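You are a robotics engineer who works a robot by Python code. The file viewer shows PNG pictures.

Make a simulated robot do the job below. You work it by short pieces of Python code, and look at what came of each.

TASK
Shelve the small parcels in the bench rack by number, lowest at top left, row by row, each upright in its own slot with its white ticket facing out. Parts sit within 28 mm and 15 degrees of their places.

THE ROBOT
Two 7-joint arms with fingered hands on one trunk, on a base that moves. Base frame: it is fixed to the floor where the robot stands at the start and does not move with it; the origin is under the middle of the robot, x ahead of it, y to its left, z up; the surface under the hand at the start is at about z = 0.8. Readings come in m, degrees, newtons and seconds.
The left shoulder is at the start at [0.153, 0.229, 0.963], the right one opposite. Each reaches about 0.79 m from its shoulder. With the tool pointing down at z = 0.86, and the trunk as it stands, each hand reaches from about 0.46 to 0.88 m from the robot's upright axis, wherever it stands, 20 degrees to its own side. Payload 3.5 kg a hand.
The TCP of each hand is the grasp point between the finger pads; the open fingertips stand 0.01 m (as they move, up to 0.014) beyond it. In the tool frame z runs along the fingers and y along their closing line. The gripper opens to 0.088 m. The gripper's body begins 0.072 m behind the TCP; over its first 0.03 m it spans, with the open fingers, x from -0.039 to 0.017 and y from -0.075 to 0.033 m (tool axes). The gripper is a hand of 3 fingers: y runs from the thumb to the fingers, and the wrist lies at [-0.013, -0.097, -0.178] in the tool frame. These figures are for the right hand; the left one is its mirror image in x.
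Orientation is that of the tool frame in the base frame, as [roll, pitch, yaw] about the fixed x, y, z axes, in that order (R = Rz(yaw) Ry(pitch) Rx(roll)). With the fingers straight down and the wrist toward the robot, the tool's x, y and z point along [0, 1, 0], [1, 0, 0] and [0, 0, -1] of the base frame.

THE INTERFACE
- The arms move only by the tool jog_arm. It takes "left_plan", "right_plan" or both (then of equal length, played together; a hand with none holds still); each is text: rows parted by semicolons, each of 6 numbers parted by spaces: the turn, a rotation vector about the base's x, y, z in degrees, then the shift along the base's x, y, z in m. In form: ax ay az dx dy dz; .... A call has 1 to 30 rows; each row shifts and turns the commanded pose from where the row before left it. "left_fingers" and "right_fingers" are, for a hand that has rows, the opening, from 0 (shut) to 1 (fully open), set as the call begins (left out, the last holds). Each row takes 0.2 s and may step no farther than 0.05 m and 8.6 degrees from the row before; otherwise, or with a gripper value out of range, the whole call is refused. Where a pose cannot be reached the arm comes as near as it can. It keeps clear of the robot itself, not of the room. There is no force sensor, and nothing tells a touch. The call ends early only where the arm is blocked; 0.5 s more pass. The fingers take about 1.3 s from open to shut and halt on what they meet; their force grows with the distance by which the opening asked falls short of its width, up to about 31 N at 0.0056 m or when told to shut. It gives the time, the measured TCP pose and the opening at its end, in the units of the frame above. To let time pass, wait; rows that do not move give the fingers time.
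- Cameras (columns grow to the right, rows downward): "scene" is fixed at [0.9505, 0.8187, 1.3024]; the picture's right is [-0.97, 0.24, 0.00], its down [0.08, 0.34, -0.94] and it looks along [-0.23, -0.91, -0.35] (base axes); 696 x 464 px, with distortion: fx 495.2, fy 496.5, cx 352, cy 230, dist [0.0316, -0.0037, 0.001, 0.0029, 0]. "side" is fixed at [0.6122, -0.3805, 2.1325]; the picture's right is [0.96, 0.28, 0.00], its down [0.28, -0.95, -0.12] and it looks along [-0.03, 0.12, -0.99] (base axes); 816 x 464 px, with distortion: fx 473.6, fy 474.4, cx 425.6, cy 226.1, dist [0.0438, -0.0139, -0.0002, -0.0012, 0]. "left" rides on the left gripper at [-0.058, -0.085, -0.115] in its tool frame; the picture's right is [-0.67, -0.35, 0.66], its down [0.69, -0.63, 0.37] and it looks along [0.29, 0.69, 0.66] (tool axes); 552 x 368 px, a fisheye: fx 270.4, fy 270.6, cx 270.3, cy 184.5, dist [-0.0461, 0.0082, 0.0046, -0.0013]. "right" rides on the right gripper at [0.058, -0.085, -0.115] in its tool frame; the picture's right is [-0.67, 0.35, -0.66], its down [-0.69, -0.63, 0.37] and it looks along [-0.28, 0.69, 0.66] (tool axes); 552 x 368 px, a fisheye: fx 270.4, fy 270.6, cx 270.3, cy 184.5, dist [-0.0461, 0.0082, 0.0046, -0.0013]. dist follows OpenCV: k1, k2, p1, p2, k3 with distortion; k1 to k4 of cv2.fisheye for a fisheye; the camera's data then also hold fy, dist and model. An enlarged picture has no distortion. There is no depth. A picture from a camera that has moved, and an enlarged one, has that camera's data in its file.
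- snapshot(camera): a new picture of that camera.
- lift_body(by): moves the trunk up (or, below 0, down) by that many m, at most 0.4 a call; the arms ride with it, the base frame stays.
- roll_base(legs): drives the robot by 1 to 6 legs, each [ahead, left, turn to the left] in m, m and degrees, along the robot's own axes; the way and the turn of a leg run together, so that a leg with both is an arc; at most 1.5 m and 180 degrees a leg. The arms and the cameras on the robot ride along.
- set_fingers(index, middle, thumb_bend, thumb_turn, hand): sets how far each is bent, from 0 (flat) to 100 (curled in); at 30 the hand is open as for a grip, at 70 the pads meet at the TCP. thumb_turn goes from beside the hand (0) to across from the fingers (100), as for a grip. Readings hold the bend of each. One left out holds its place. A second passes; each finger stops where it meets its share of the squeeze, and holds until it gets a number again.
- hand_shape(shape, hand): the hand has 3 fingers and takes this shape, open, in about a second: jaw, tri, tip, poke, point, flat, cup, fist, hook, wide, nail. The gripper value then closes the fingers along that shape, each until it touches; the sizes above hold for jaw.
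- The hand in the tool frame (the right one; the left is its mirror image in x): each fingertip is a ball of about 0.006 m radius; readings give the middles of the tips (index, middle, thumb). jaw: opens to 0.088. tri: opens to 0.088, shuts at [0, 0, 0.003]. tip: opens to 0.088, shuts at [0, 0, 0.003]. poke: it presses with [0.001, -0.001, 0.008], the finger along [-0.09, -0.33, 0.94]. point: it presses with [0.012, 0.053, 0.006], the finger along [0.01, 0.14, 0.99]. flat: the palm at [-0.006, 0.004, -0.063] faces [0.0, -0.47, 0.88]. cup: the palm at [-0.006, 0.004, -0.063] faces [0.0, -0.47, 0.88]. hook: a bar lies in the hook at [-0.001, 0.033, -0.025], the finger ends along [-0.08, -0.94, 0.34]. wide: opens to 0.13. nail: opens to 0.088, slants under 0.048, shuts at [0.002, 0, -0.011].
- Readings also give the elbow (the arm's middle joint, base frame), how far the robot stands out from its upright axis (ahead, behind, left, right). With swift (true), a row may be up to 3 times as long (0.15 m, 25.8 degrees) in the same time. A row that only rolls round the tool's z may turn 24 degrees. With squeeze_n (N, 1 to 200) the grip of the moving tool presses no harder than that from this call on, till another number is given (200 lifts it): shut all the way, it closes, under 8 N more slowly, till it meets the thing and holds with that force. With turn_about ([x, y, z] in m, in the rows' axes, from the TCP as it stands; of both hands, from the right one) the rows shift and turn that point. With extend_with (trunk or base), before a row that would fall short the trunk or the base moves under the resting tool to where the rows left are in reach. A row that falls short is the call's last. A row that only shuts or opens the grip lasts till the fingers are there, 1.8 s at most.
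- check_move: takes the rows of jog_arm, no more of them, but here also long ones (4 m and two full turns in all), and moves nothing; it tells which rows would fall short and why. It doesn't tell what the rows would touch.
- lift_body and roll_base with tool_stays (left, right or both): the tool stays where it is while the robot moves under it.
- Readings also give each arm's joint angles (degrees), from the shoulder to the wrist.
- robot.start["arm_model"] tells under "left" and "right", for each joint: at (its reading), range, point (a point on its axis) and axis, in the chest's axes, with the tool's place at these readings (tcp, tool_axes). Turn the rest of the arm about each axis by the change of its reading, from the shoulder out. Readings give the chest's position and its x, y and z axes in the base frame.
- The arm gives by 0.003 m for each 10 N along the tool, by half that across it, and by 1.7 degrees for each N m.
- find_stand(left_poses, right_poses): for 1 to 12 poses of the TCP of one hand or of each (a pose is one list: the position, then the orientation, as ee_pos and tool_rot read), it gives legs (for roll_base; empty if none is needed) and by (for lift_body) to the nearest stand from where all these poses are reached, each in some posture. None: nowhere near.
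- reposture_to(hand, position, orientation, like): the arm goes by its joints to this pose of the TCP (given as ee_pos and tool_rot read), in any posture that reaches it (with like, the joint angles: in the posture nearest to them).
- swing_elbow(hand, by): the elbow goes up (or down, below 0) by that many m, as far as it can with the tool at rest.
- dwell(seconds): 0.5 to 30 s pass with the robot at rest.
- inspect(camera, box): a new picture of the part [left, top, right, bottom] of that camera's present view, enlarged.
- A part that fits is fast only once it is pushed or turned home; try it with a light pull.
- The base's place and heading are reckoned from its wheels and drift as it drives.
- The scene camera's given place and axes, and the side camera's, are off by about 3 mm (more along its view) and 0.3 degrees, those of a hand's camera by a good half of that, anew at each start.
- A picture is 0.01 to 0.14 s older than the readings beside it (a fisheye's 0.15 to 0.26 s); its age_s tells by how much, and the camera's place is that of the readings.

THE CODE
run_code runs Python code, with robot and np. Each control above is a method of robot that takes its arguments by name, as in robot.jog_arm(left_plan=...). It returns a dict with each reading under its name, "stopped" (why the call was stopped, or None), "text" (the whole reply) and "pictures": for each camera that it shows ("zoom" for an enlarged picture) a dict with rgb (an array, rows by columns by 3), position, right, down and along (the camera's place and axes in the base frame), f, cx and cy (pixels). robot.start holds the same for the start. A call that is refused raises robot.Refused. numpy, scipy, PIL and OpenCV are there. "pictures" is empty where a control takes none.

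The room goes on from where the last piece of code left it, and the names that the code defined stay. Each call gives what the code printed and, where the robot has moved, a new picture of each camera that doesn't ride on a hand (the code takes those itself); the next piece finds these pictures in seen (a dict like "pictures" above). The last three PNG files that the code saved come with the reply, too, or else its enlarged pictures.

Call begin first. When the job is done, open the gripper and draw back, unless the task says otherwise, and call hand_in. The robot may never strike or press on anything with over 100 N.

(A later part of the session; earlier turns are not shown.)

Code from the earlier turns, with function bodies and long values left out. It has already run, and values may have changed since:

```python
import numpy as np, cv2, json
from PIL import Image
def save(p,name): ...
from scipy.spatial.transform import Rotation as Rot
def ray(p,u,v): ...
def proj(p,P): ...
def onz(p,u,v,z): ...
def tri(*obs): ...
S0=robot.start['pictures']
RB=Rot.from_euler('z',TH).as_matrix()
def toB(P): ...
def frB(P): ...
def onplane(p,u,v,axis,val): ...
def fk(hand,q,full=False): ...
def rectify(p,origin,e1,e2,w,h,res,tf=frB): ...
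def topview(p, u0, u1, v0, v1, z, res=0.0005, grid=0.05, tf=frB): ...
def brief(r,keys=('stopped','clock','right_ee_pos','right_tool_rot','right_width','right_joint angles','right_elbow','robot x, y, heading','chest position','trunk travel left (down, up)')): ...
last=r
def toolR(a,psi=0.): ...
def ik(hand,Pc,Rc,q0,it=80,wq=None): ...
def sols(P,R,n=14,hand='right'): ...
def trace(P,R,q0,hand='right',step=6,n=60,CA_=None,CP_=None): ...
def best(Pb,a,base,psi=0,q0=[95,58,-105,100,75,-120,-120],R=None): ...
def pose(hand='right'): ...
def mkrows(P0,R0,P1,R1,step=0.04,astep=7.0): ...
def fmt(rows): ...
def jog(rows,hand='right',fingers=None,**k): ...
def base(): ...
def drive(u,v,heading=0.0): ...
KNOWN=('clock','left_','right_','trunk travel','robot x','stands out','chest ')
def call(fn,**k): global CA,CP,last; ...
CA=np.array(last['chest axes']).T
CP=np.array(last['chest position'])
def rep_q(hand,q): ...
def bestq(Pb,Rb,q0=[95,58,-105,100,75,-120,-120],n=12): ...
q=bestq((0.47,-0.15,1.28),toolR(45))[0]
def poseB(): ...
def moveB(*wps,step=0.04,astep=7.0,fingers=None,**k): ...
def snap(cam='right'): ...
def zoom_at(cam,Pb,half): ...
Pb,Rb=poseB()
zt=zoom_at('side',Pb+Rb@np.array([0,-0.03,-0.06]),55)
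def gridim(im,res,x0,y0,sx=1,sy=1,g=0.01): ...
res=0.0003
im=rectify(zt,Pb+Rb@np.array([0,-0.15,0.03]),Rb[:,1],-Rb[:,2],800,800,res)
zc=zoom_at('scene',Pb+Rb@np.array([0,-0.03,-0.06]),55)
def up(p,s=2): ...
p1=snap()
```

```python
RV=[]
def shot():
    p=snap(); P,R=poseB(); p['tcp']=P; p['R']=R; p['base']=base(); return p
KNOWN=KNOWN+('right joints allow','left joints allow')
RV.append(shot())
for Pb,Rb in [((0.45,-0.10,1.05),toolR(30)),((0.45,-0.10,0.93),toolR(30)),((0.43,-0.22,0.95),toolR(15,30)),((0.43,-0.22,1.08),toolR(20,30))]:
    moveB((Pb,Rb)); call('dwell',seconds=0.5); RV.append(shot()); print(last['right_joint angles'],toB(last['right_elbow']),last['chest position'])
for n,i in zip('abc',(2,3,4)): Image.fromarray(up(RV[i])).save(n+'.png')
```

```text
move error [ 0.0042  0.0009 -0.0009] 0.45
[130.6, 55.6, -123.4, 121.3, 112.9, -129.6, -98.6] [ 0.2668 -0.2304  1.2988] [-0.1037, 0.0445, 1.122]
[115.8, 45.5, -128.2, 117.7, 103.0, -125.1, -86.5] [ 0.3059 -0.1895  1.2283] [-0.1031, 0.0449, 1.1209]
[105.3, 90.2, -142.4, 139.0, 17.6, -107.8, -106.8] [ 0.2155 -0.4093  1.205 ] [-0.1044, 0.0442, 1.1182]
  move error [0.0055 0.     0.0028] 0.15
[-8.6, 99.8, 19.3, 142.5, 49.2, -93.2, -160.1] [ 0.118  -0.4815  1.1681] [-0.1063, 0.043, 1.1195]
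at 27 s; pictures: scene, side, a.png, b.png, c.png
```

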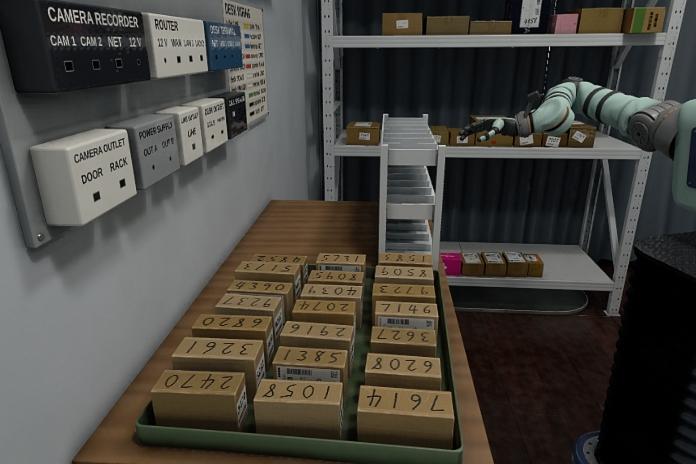

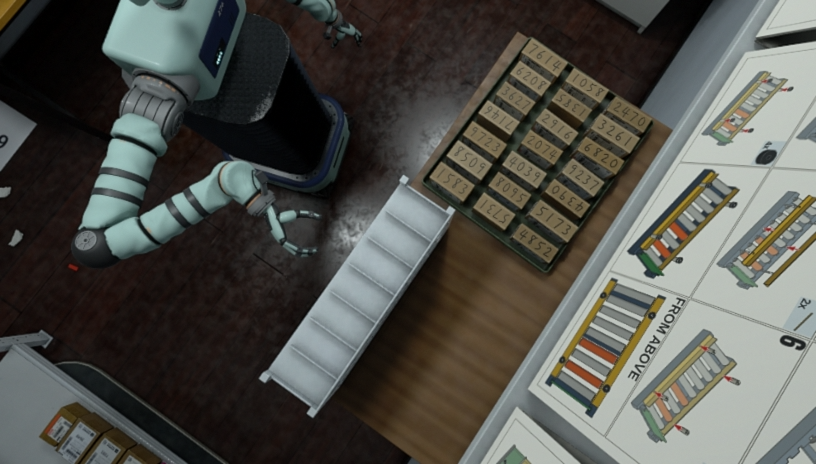

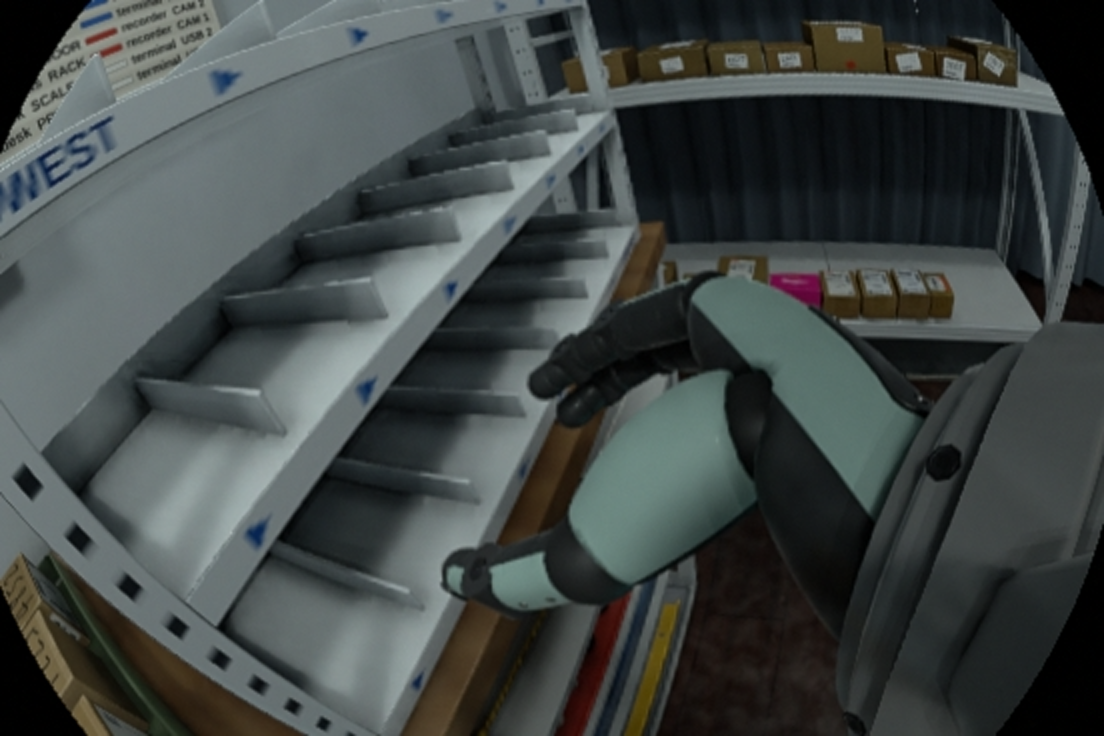

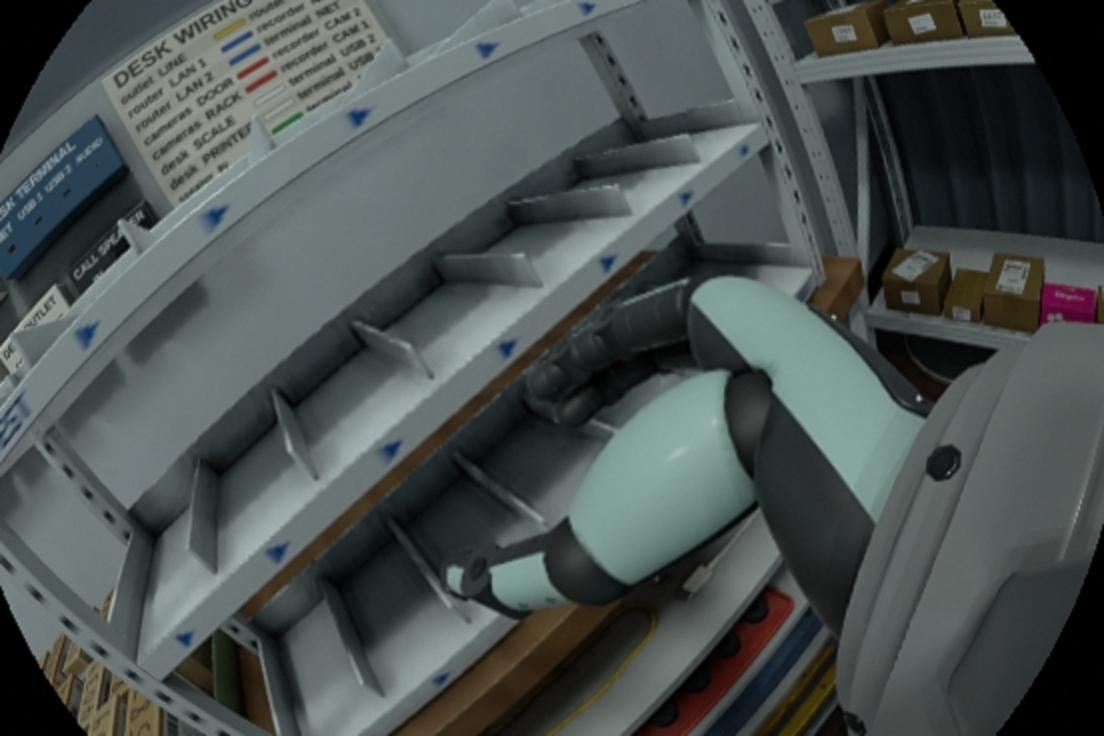

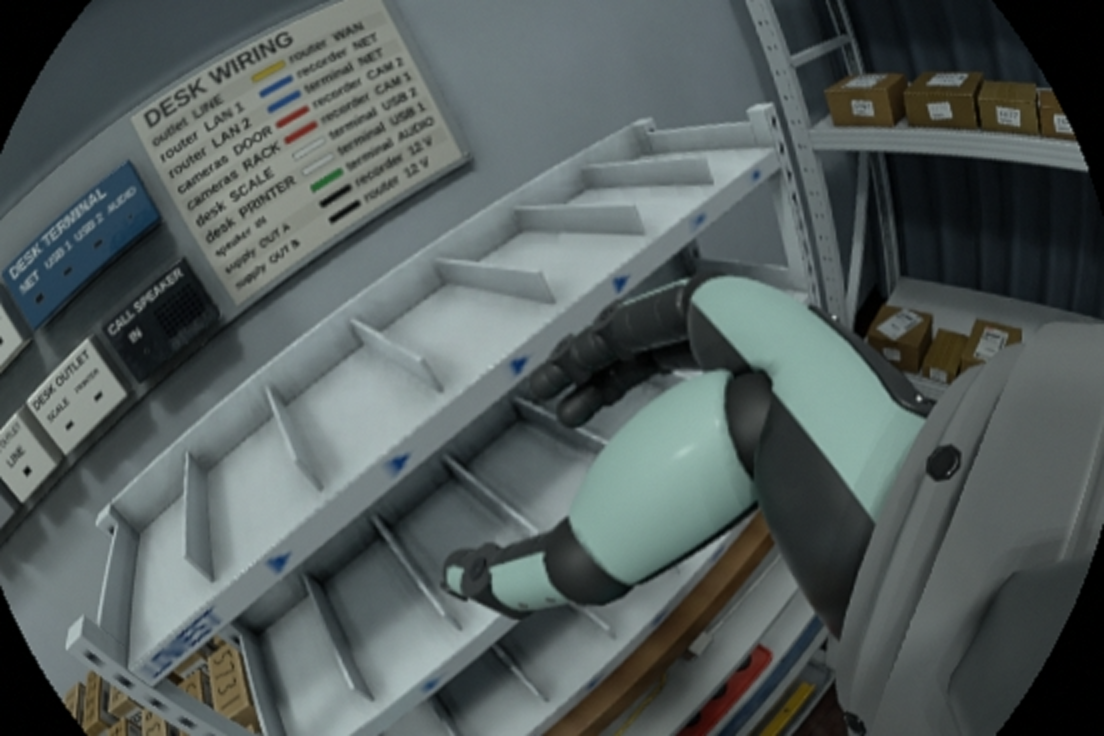

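```python
from scipy import ndimage as ndi
from scipy.optimize import least_squares
def blobs(p):
    im=p['rgb'].astype(float); R_,G_,B_=im[...,0],im[...,1],im[...,2]
    s=(B_-R_)/(B_+R_+20)
    bg=cv2.medianBlur((np.clip(s+0.5,0,1)*255).astype(np.uint8),21)/255.-0.5
    d=s-bg
    lab,n=ndi.label((d>0.06)&(B_>G_+3)); out=[]
    for i in range(1,n+1):
        m=lab==i; a=m.sum()
        if a<4 or a>400 or d[m].max()<0.1: continue
        w=np.clip((B_-R_)[m]-np.median((B_-R_)[ndi.binary_dilation(m,iterations=4)&~ndi.binary_dilation(m,iterations=2)]),0,None)+1e-6
        yy,xx=np.nonzero(m); out.append((xx@w/w.sum(),yy@w/w.sum(),a))
    return np.array(out).reshape(-1,3)
for p in RV:
    b=blobs(p); p['blobs']=b
    print('view',p['tcp'])
    for x,y,a in b:
        Q=onplane(p,x,y,0,0.526)
        if -0.55<Q[1]<0 and 0.78<Q[2]<1.08: print('    ',round(x,1),round(y,1),int(a),Q)
```

```text
view [ 0.4576 -0.1501  1.1509]
     308.5 138.5 4 [ 0.526  -0.4512  1.0406]
     302.1 140.3 9 [ 0.526  -0.4202  1.0552]
     269.5 203.5 25 [ 0.526  -0.2737  1.0545]
     245.0 251.0 36 [ 0.526  -0.2014  1.0535]
     274.4 306.9 17 [ 0.526  -0.1997  0.9242]
     213.4 311.2 54 [ 0.526  -0.1275  1.0529]
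     186.8 359.5 100 [ 0.526  -0.0731  1.0535]
     255.2 352.0 21 [ 0.526  -0.1272  0.923 ]
view [ 0.4544 -0.0988  1.0491]
     294.0 70.0 7 [ 0.526  -0.4217  1.0563]
     279.5 84.1 19 [ 0.526  -0.348   1.0568]
     259.4 105.0 32 [ 0.526  -0.2746  1.0566]
     230.9 136.3 50 [ 0.526  -0.2023  1.0563]
     188.6 185.8 95 [ 0.526  -0.1287  1.0561]
     146.9 234.0 120 [ 0.526  -0.0758  1.0584]
     266.0 230.0 29 [ 0.526  -0.2008  0.9279]
     144.7 249.6 38 [ 0.526  -0.0672  1.0522]
     134.2 254.6 81 [ 0.526  -0.0589  1.0567]
     122.8 271.4 204 [ 0.526  -0.0449  1.0562]
     110.6 291.5 76 [ 0.526  -0.0291  1.0551]
     271.7 324.8 12 [ 0.526  -0.1274  0.7997]
     213.2 337.8 44 [ 0.526  -0.0553  0.927 ]
     254.1 366.7 5 [ 0.526  -0.0577  0.7993]
view [ 0.4481 -0.1028  0.932 ]
     269.8 0.6 8 [ 0.526  -0.4243  1.0599]
     249.9 2.8 21 [ 0.526  -0.3507  1.0601]
     221.1 7.4 38 [ 0.526  -0.2769  1.0602]
     178.5 17.2 65 [ 0.526  -0.2041  1.06  ]
     283.9 23.6 17 [ 0.526  -0.4589  1.0155]
     111.4 39.7 138 [ 0.526  -0.1303  1.06  ]
     51.3 65.5 98 [ 0.526  -0.0832  1.0617]
     31.5 79.6 264 [ 0.526  -0.0686  1.0603]
     290.1 74.3 9 [ 0.526  -0.4246  0.9311]
     15.7 91.6 59 [ 0.526  -0.0574  1.0593]
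     7.7 95.4 93 [ 0.526  -0.0523  1.0602]
     274.9 89.7 21 [ 0.526  -0.3499  0.9312]
     0.2 95.8 8 [ 0.526  -0.0484  1.0624]
     254.0 111.7 32 [ 0.526  -0.2762  0.9312]
     224.9 144.0 51 [ 0.526  -0.2038  0.931 ]
     182.6 194.5 89 [ 0.526  -0.13    0.9308]
     279.6 196.6 4 [ 0.526  -0.2737  0.8023]
     260.9 234.9 25 [ 0.526  -0.2022  0.8023]
     127.9 266.5 128 [ 0.526  -0.0567  0.9306]
     109.8 328.6 5 [ 0.526  -0.0131  0.9145]
     111.0 331.2 6 [ 0.526  -0.012   0.9124]
     208.4 340.6 40 [ 0.526  -0.0566  0.8013]
view [ 0.4285 -0.2203  0.9471]
     293.0 3.5 44 [ 0.526  -0.4151  1.06  ]
     242.7 24.1 71 [ 0.526  -0.343   1.0602]
     178.5 58.0 93 [ 0.526  -0.2709  1.0603]
     371.4 74.7 26 [ 0.526  -0.4878  0.9331]
     342.4 98.2 42 [ 0.526  -0.4154  0.9331]
     106.9 107.9 117 [ 0.526  -0.1984  1.0604]
     303.3 131.0 62 [ 0.526  -0.3427  0.9329]
     401.3 145.8 26 [ 0.526  -0.5002  0.8061]
     42.7 167.0 105 [ 0.526  -0.1254  1.0605]
     253.0 173.7 79 [ 0.526  -0.2706  0.9329]
     7.5 204.0 59 [ 0.526  -0.0758  1.0628]
     5.2 210.2 12 [ 0.526  -0.0698  1.0609]
     3.8 217.3 43 [ 0.526  -0.0638  1.0579]
     194.8 224.7 92 [ 0.526  -0.198   0.9329]
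     138.2 275.8 89 [ 0.526  -0.1252  0.933 ]
     92.1 318.9 63 [ 0.526  -0.0529  0.933 ]
     219.7 339.3 43 [ 0.526  -0.1247  0.8056]
view [ 0.4355 -0.2199  1.0829]
     377.5 87.2 21 [ 0.526  -0.4887  1.0586]
     349.0 109.6 31 [ 0.526  -0.4165  1.0587]
     309.5 141.2 55 [ 0.526  -0.3428  1.0586]
     258.7 182.1 73 [ 0.526  -0.2707  1.0587]
     198.4 231.3 88 [ 0.526  -0.198   1.0587]
     138.8 280.9 83 [ 0.526  -0.1251  1.0586]
     90.9 320.8 259 [ 0.526  -0.0557  1.0591]
     328.5 309.3 13 [ 0.526  -0.2685  0.8052]
     214.6 342.0 38 [ 0.526  -0.1249  0.9316]
     295.8 341.4 13 [ 0.526  -0.1965  0.8051]
at 27 s; pictures: none, as the robot has not moved
```

```python
CAL=np.zeros(6)   # camera correction: rotvec (rad, camera axes), shift (m, camera axes)
def cal(p,c=None):
    c=CAL if c is None else c
    q=dict(p); M=np.array([p['right'],p['down'],p['along']]).T
    U_,_,V_=np.linalg.svd(M); M=U_@V_
    M2=M@Rot.from_rotvec(c[:3]).as_matrix()
    q['right'],q['down'],q['along']=M2.T; q['position']=np.array(p['position'])+M@c[3:]
    return q
def arrow(rk,row,col):
    u0,v0,yaw,pitch,z0,dz=rk
    d=-(col-3)*pitch
    return np.array([u0-d*np.sin(yaw),v0+d*np.cos(yaw),z0-row*dz])
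RK=np.array([0.526,-0.272,0,0.0727,1.058,0.1275])
OBS=[]
for i,p in enumerate(RV):
    for row in range(3):
        for col in range(7):
            if (row,col)==(0,0) or (row,col)==(2,6): continue
            A=arrow(RK,row,col)
            Qs=np.array([onplane(p,x,y,0,0.526) for x,y,a in p['blobs']]); d=np.linalg.norm(Qs-A,axis=1); j=d.argmin()
            if d[j]<0.009 and p['blobs'][j,2]>=12 and 4<p['blobs'][j,1]<362: OBS.append((i,row,col,p['blobs'][j,:2]))
def resid(x,usecal=True):
    r=[]
    ps=[cal(p,x[6:12]) for p in RV]
    for i,row,col,px in OBS: r+=list((proj(ps[i],frB(arrow(x[:6],row,col)))[0]-px)/0.5)
    return np.r_[r,x[6:9]/np.radians(0.2),x[9:12]/0.002]
s=least_squares(resid,np.r_[RK,np.zeros(6)],loss='soft_l1',x_scale=0.001)
print(len(OBS),s.x[:6],np.degrees(s.x[6:9]),s.x[9:])
rr=resid(s.x)[:-6].reshape(-1,2)*0.5
for i in range(len(RV)):
    m=np.array([o[0]==i for o in OBS]); print(i,m.sum(),rr[m].mean(0),rr[m].std(0))
s0=least_squares(lambda x:resid(np.r_[x,np.zeros(6)]),RK,loss='soft_l1',x_scale=0.001); print(s0.x, s0.cost,s.cost)
```

```text
43 [ 0.5227 -0.2679  0.0046  0.0718  1.0601  0.1257] [ 0.1032  0.0322 -0.143 ] [-0.0011  0.0013 -0.0016]
0 5 [-0.1018 -0.8372] [0.2672 0.2302]
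1 7 [ 0.413  -0.9557] [0.206  0.4611]
2 10 [-0.3802  0.098 ] [0.3708 0.3688]
3 12 [-0.0215  0.2654] [0.2098 0.1977]
4 9 [0.1355 0.3278] [0.4035 0.318 ]
[ 0.5224 -0.2693  0.0031  0.0715  1.0598  0.1255] 43.25939283846453 32.03800101752995
at 27 s; pictures: none, as the robot has not moved
```

```python
CAL=s.x[6:].copy(); RK=s.x[:6].copy()
def rackT(rk):
    Rz=Rot.from_euler('z',rk[2]).as_matrix(); o=np.array([rk[0],rk[1],0])
    return lambda P: frB(np.array(P)@Rz.T+o)   # rack frame: x depth from the lip, y left from the middle arrow
res=0.0005
im=rectify(cal(RV[3]),(0,0.28,1.12),(0,-1,0),(0,0,-1),1120,700,res,rackT(RK))
Image.fromarray(gridim(im,res,0.28,1.12,-1,-1)).save('a.png')
im=rectify(cal(RV[4]),(0.16,0.28,1.067),(0,-1,0),(-1,0,0),1120,380,res,rackT(RK))
im2=rectify(cal(RV[3]),(0.16,0.28,0.9415),(0,-1,0),(-1,0,0),1120,380,res,rackT(RK))
Image.fromarray(np.vstack([gridim(im,res,0.28,0.16,-1,-1),gridim(im2,res,0.28,0.16,-1,-1)])).save('b.png')
res=0.0003
im=rectify(cal(RV[2]),(0,0.28,1.09),(0,-1,0),(0,0,-1),700,1000,res,rackT(RK))
Image.fromarray(gridim(im,res,0.28,1.09,-1,-1)).save('c.png')
```

```text
at 27 s; pictures: a.png, b.png, c.png
```

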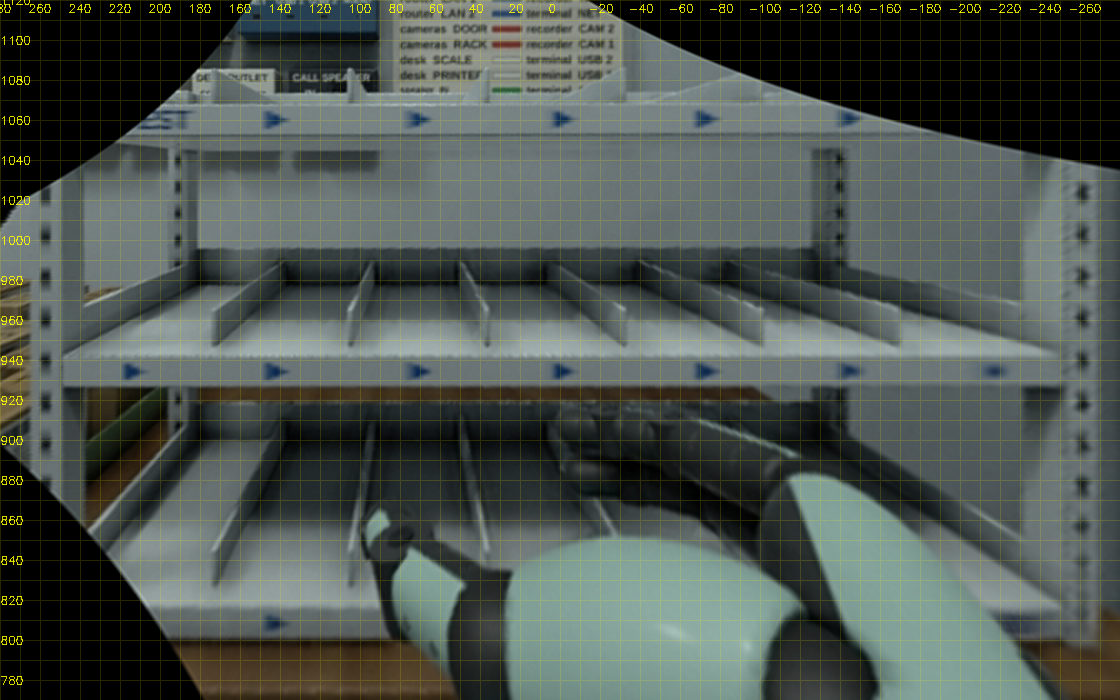

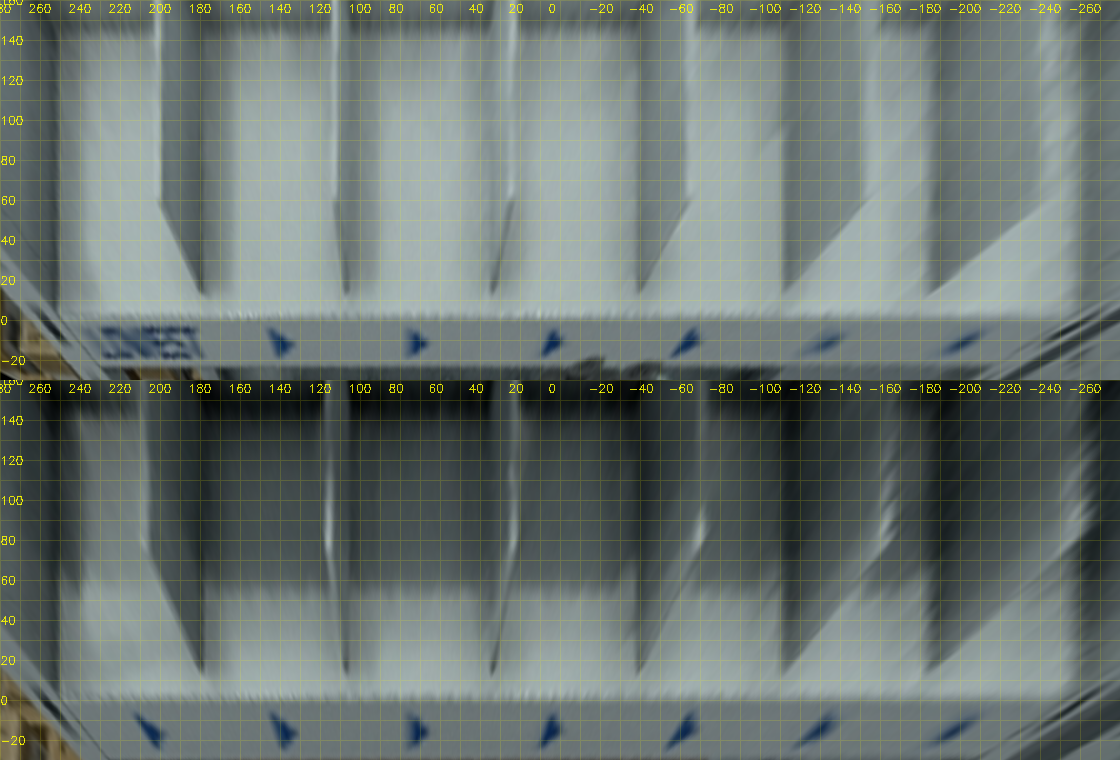

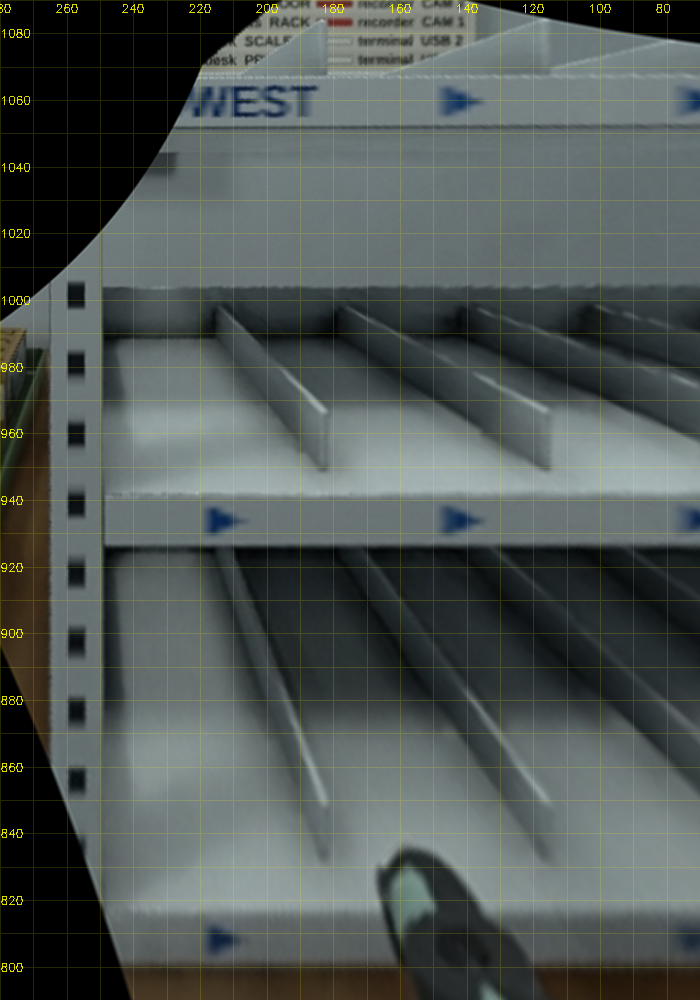

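```python
raw={7614:(113,358,87,188,-1.7),1058:(403,630,95,186,0),2470:(680,912,102,197,0.3),6208:(130,346,234,329,-2),1385:(404,614,238,324,-1.8),3261:(665,913,233,336,0),
3627:(131,334,377,468,-2),2916:(396,622,385,474,-4),6820:(668,913,387,477,0),7146:(110,324,521,613,-1.3),2074:(397,610,528,619,0),9237:(672,885,540,637,-4),
9723:(108,337,667,762,-1.3),4039:(379,605,682,781,-0.5),4390:(654,887,689,780,-2.5),8509:(101,332,802,912,-1.5),8095:(383,598,824,909,-1.8),5173:(652,899,827,928,-2.3),
1583:(92,318,954,1062,-1.5),5731:(381,587,964,1064,-1.2),4852:(642,879,989,1080,-1.2)}
PC={}
for n,(x0,x1,y0,y1,a) in raw.items():
    PC[n]=dict(u=0.5+(x0+x1)/2*0.0005,v=0.6-(y0+y1)/2*0.0005,yaw=np.radians(a),L=(x1-x0)*0.0005,W=(y1-y0)*0.0005,z=0.868)
ORDER=sorted(PC); SLOT={n:divmod(i,7) for i,n in enumerate(ORDER)}; print(ORDER)
TURNED={1385,4390,5731,7146}
ZP={n:zoom_at('side',(c['u'],c['v'],0.868),39) for n,c in PC.items()}
def local(p,c,res=0.0004,mx=0.075,my=0.04):
    e1=np.array([np.cos(c['yaw']),np.sin(c['yaw']),0]); e2=np.array([np.sin(c['yaw']),-np.cos(c['yaw']),0])
    nx=int(round(mx/res)); ny=int(round(my/res))
    return rectify(p,np.array([c['u'],c['v'],c['z']])-nx*res*e1-ny*res*e2,e1,e2,2*nx+1,2*ny+1,res)
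def outline(im,c,res=0.0004,col=(255,0,0)):
    im=im.copy(); h,w=im.shape[:2]; cx,cy=w//2,h//2; a=c['L']/2/res; b=c['W']/2/res
    for sx in(-1,1):
        for sy in(-1,1):
            x=int(round(cx+sx*a)); y=int(round(cy+sy*b))
            cv2.line(im,(x,y),(x-sx*14,y),col,1); cv2.line(im,(x,y),(x,y-sy*14),col,1)
    return im
def sheet(ims,nc=3):
    while len(ims)%nc: ims=ims+[np.zeros_like(ims[0])]
    return np.vstack([np.hstack(ims[i:i+nc]) for i in range(0,len(ims),nc)])
Image.fromarray(sheet([outline(local(ZP[n],PC[n]),PC[n]) for n in raw])).save('a.png')
```

```text
[1058, 1385, 1583, 2074, 2470, 2916, 3261, 3627, 4039, 4390, 4852, 5173, 5731, 6208, 6820, 7146, 7614, 8095, 8509, 9237, 9723]
at 27 s; pictures: a.png
```

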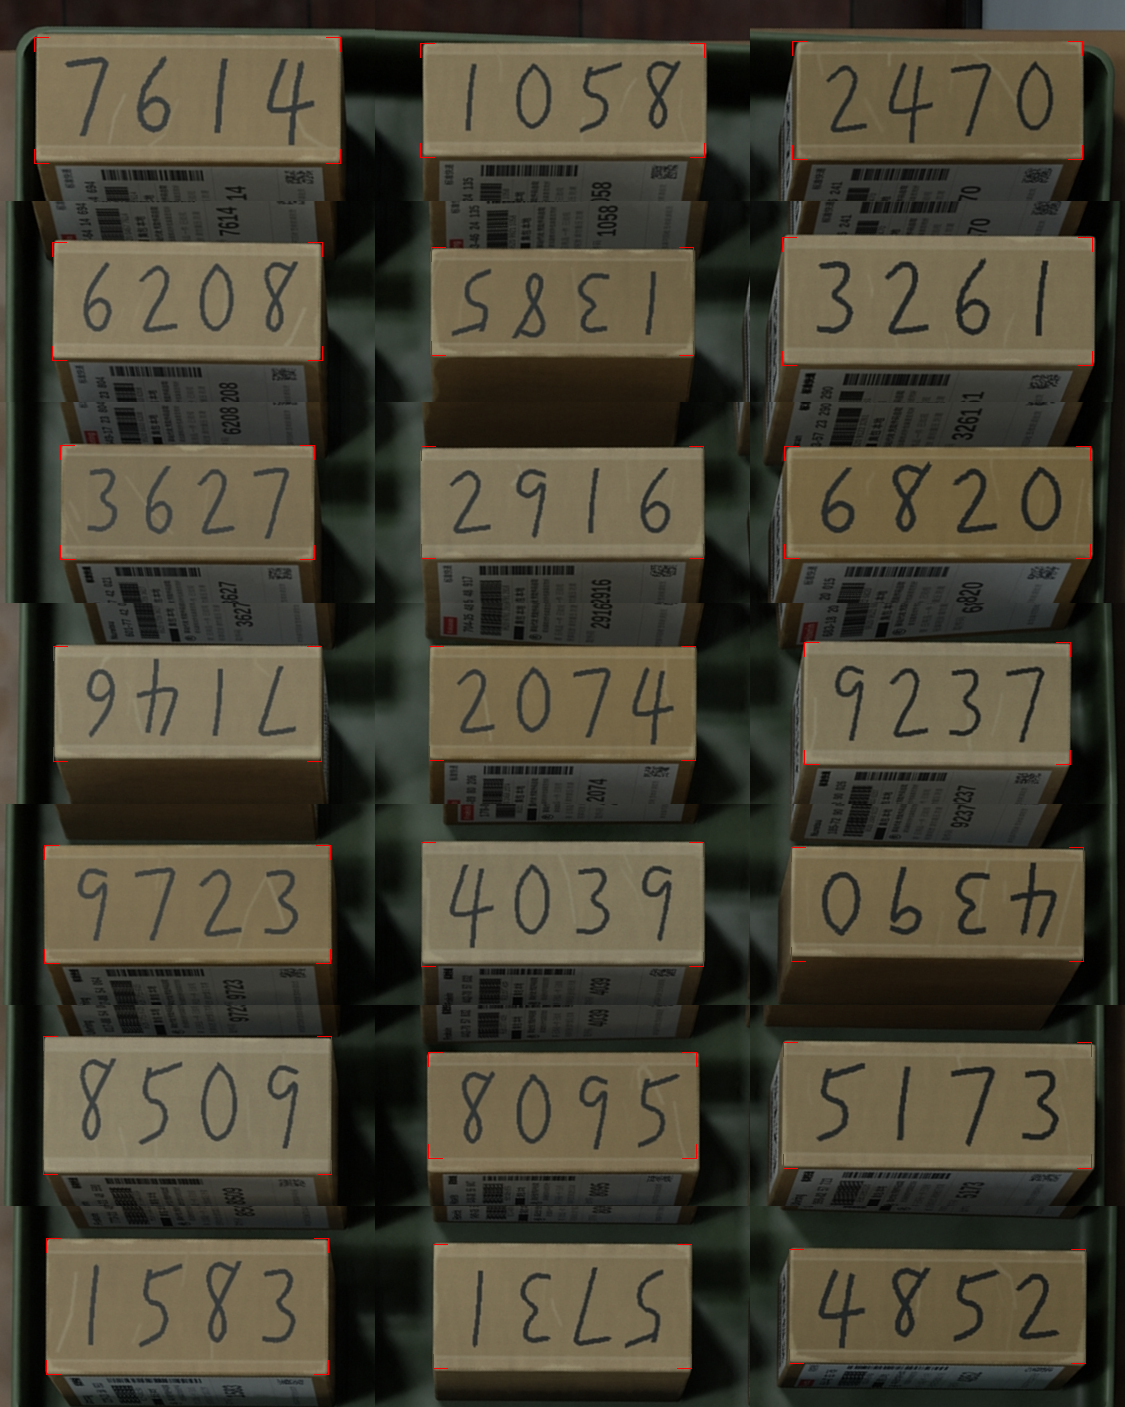

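```python
def refine_outline(p,c,res=0.0004):
    for it in range(2):
        g=cv2.GaussianBlur(local(p,c,res)[...,0].astype(np.float32),(0,0),0.8); h,w=g.shape; cx,cy=w//2,h//2
        a=c['L']/2/res; b=c['W']/2/res
        def edge(prof,pos,sg):
            d=-sg*np.gradient(prof); i0=int(round(pos)); seg=d[i0-5:i0+6]; k=int(np.argmax(seg[1:-1]))+1
            den=seg[k-1]-2*seg[k]+seg[k+1]
            return i0-5+k+(np.clip(0.5*(seg[k-1]-seg[k+1])/den,-1,1) if abs(den)>1e-6 else 0)
        xs=np.linspace(-a*0.8,a*0.8,7)
        T=[edge(g[:,int(cx+x)-10:int(cx+x)+10].mean(1),cy-b,-1) for x in xs]; B=[edge(g[:,int(cx+x)-10:int(cx+x)+10].mean(1),cy+b,1) for x in xs]
        pt=np.polyfit(xs,T,1); pb=np.polyfit(xs,B,1)
        prof=g[int(cy-b*0.7):int(cy+b*0.7)].mean(0); Lf=edge(prof,cx-a,-1); Rt=edge(prof,cx+a,1)
        e1=np.array([np.cos(c['yaw']),np.sin(c['yaw'])]); e2=np.array([np.sin(c['yaw']),-np.cos(c['yaw'])])
        d=((Lf+Rt)/2-cx)*res*e1+((pt[1]+pb[1])/2-cy)*res*e2
        c['u']+=d[0]; c['v']+=d[1]; c['L']=(Rt-Lf)*res; c['W']=(pb[1]-pt[1])*res; c['yaw']-=(pt[0]+pb[0])/2
TP={}
for n,c in PC.items():
    refine_outline(ZP[n],c); TP[n]=local(ZP[n],c)
    print(n,' '.join('%s=%.4f'%(k,v) for k,v in c.items() if k!='yaw'),'yaw=%.1f'%np.degrees(c['yaw']))
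PC0={n:dict(c) for n,c in PC.items()}
q=bestq((0.47,-0.13,1.08),toolR(30))[0]; print(q)
# back off first so that the reposture happens far from the rack
drive(-0.25,0.05)
b=base(); q=bestq((b[0]+0.62,b[1]-0.13,1.08),toolR(30))[0]; print(q)
rep_q('right',q); brief(last); print(poseB()[0],base())
```

```text
7614 u=0.6181 v=0.5321 L=0.1219 W=0.0506 z=0.8680 yaw=-1.9
1058 u=0.7592 v=0.5301 L=0.1134 W=0.0449 z=0.8680 yaw=0.1
2470 u=0.8990 v=0.5253 L=0.1147 W=0.0470 z=0.8680 yaw=0.5
6208 u=0.6189 v=0.4596 L=0.1070 W=0.0468 z=0.8680 yaw=-2.7
1385 u=0.7546 v=0.4589 L=0.1055 W=0.0431 z=0.8680 yaw=-2.0
3261 u=0.8953 v=0.4584 L=0.1243 W=0.0513 z=0.8680 yaw=-0.3
3627 u=0.6163 v=0.3888 L=0.1013 W=0.0459 z=0.8680 yaw=-2.3
2916 u=0.7544 v=0.3851 L=0.1134 W=0.0440 z=0.8680 yaw=-3.8
6820 u=0.8962 v=0.3840 L=0.1223 W=0.0444 z=0.8680 yaw=-0.0
7146 u=0.6087 v=0.3171 L=0.1068 W=0.0450 z=0.8680 yaw=-1.4
2074 u=0.7519 v=0.3135 L=0.1067 W=0.0451 z=0.8680 yaw=-0.2
9237 u=0.8891 v=0.3056 L=0.1067 W=0.0490 z=0.8680 yaw=-4.4
9723 u=0.6113 v=0.2430 L=0.1149 W=0.0471 z=0.8680 yaw=-1.1
4039 u=0.7463 v=0.2350 L=0.1129 W=0.0487 z=0.8680 yaw=-0.6
4390 u=0.8853 v=0.2334 L=0.1174 W=0.0439 z=0.8680 yaw=-3.1
8509 u=0.6082 v=0.1716 L=0.1151 W=0.0542 z=0.8680 yaw=-1.8
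8095 u=0.7456 v=0.1662 L=0.1088 W=0.0434 z=0.8680 yaw=-1.8
5173 u=0.8882 v=0.1613 L=0.1249 W=0.0502 z=0.8680 yaw=-2.9
1583 u=0.6024 v=0.0959 L=0.1128 W=0.0541 z=0.8680 yaw=-1.7
5731 u=0.7420 v=0.0926 L=0.1033 W=0.0510 z=0.8680 yaw=-1.4
4852 u=0.8804 v=0.0828 L=0.1186 W=0.0455 z=0.8680 yaw=-1.7
[ 132.0346   63.8798 -122.4038  120.4557  107.934  -128.4989 -109.0355]
[ 126.1123   64.9973 -115.6886  118.0817  107.4696 -132.9421 -109.6058]
stopped=None; clock=32.5; right_ee_pos=[0.3206, -0.1876, 1.0803]; right_tool_rot=[179.9, -60.1, -17.6]; right_width=0.0556; right_joint angles=[127.2, 66.0, -116.0, 119.7, 108.0, -133.7, -108.9]; right_elbow=[0.0702, -0.2692, 1.2839]; robot x, y, heading=[-0.2277, 0.1271, -0.2]; chest position=[-0.2001, 0.1268, 1.1194]; trunk travel left (down, up)=[-0.198, 0.256]
[ 0.3629 -0.0793  1.0803] [-0.2558  0.0505 -0.2   ]
at 32 s; pictures: scene, side
```

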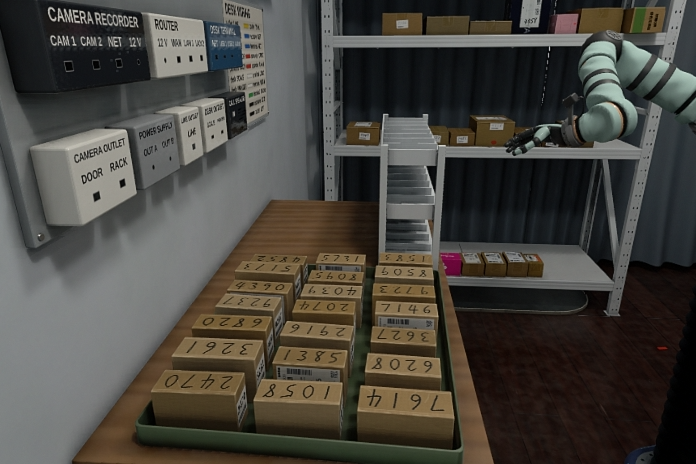

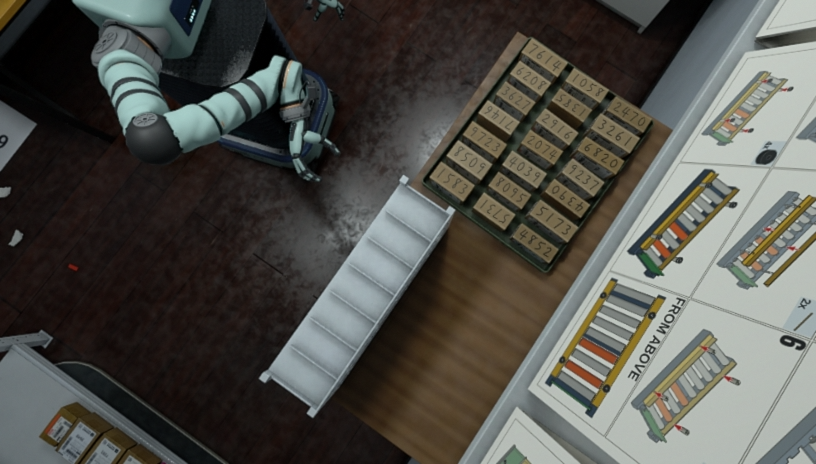

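```python
drive(-0.2,0.3); drive(-0.08,0.55); print(base(),poseB()[0])
TV=[]
def wait(s=0.5): return call('dwell',seconds=s)
for Pb,Rb in [((0.58,0.45,1.0),toolR(45)),((0.68,0.45,0.96),toolR(40)),((0.68,0.3,0.96),toolR(40)),((0.56,0.3,0.93),toolR(30))]:
    moveB((Pb,Rb)); wait(); TV.append(shot()); print(last['right_joint angles'],toB(last['right_elbow']))
for n,i in zip('abc',(0,1,3)): Image.fromarray(up(TV[i])).save(n+'.png')
```

```text
[-0.0834  0.5501  0.5   ] [0.5365 0.4302 1.0798]
[113.2, 59.1, -108.5, 101.4, 105.1, -123.2, -128.6] [0.3544 0.3004 1.2311]
[101.3, 50.0, -103.0, 74.6, 85.8, -107.9, -146.6] [0.3726 0.3331 1.1693]
[97.7, 71.4, -105.4, 86.0, 73.0, -94.4, -154.5] [0.3398 0.2225 1.1816]
[95.7, 79.4, -112.6, 118.4, 69.7, -117.9, -114.9] [0.3164 0.1828 1.1805]
at 45 s; pictures: scene, side, a.png, b.png, c.png
```

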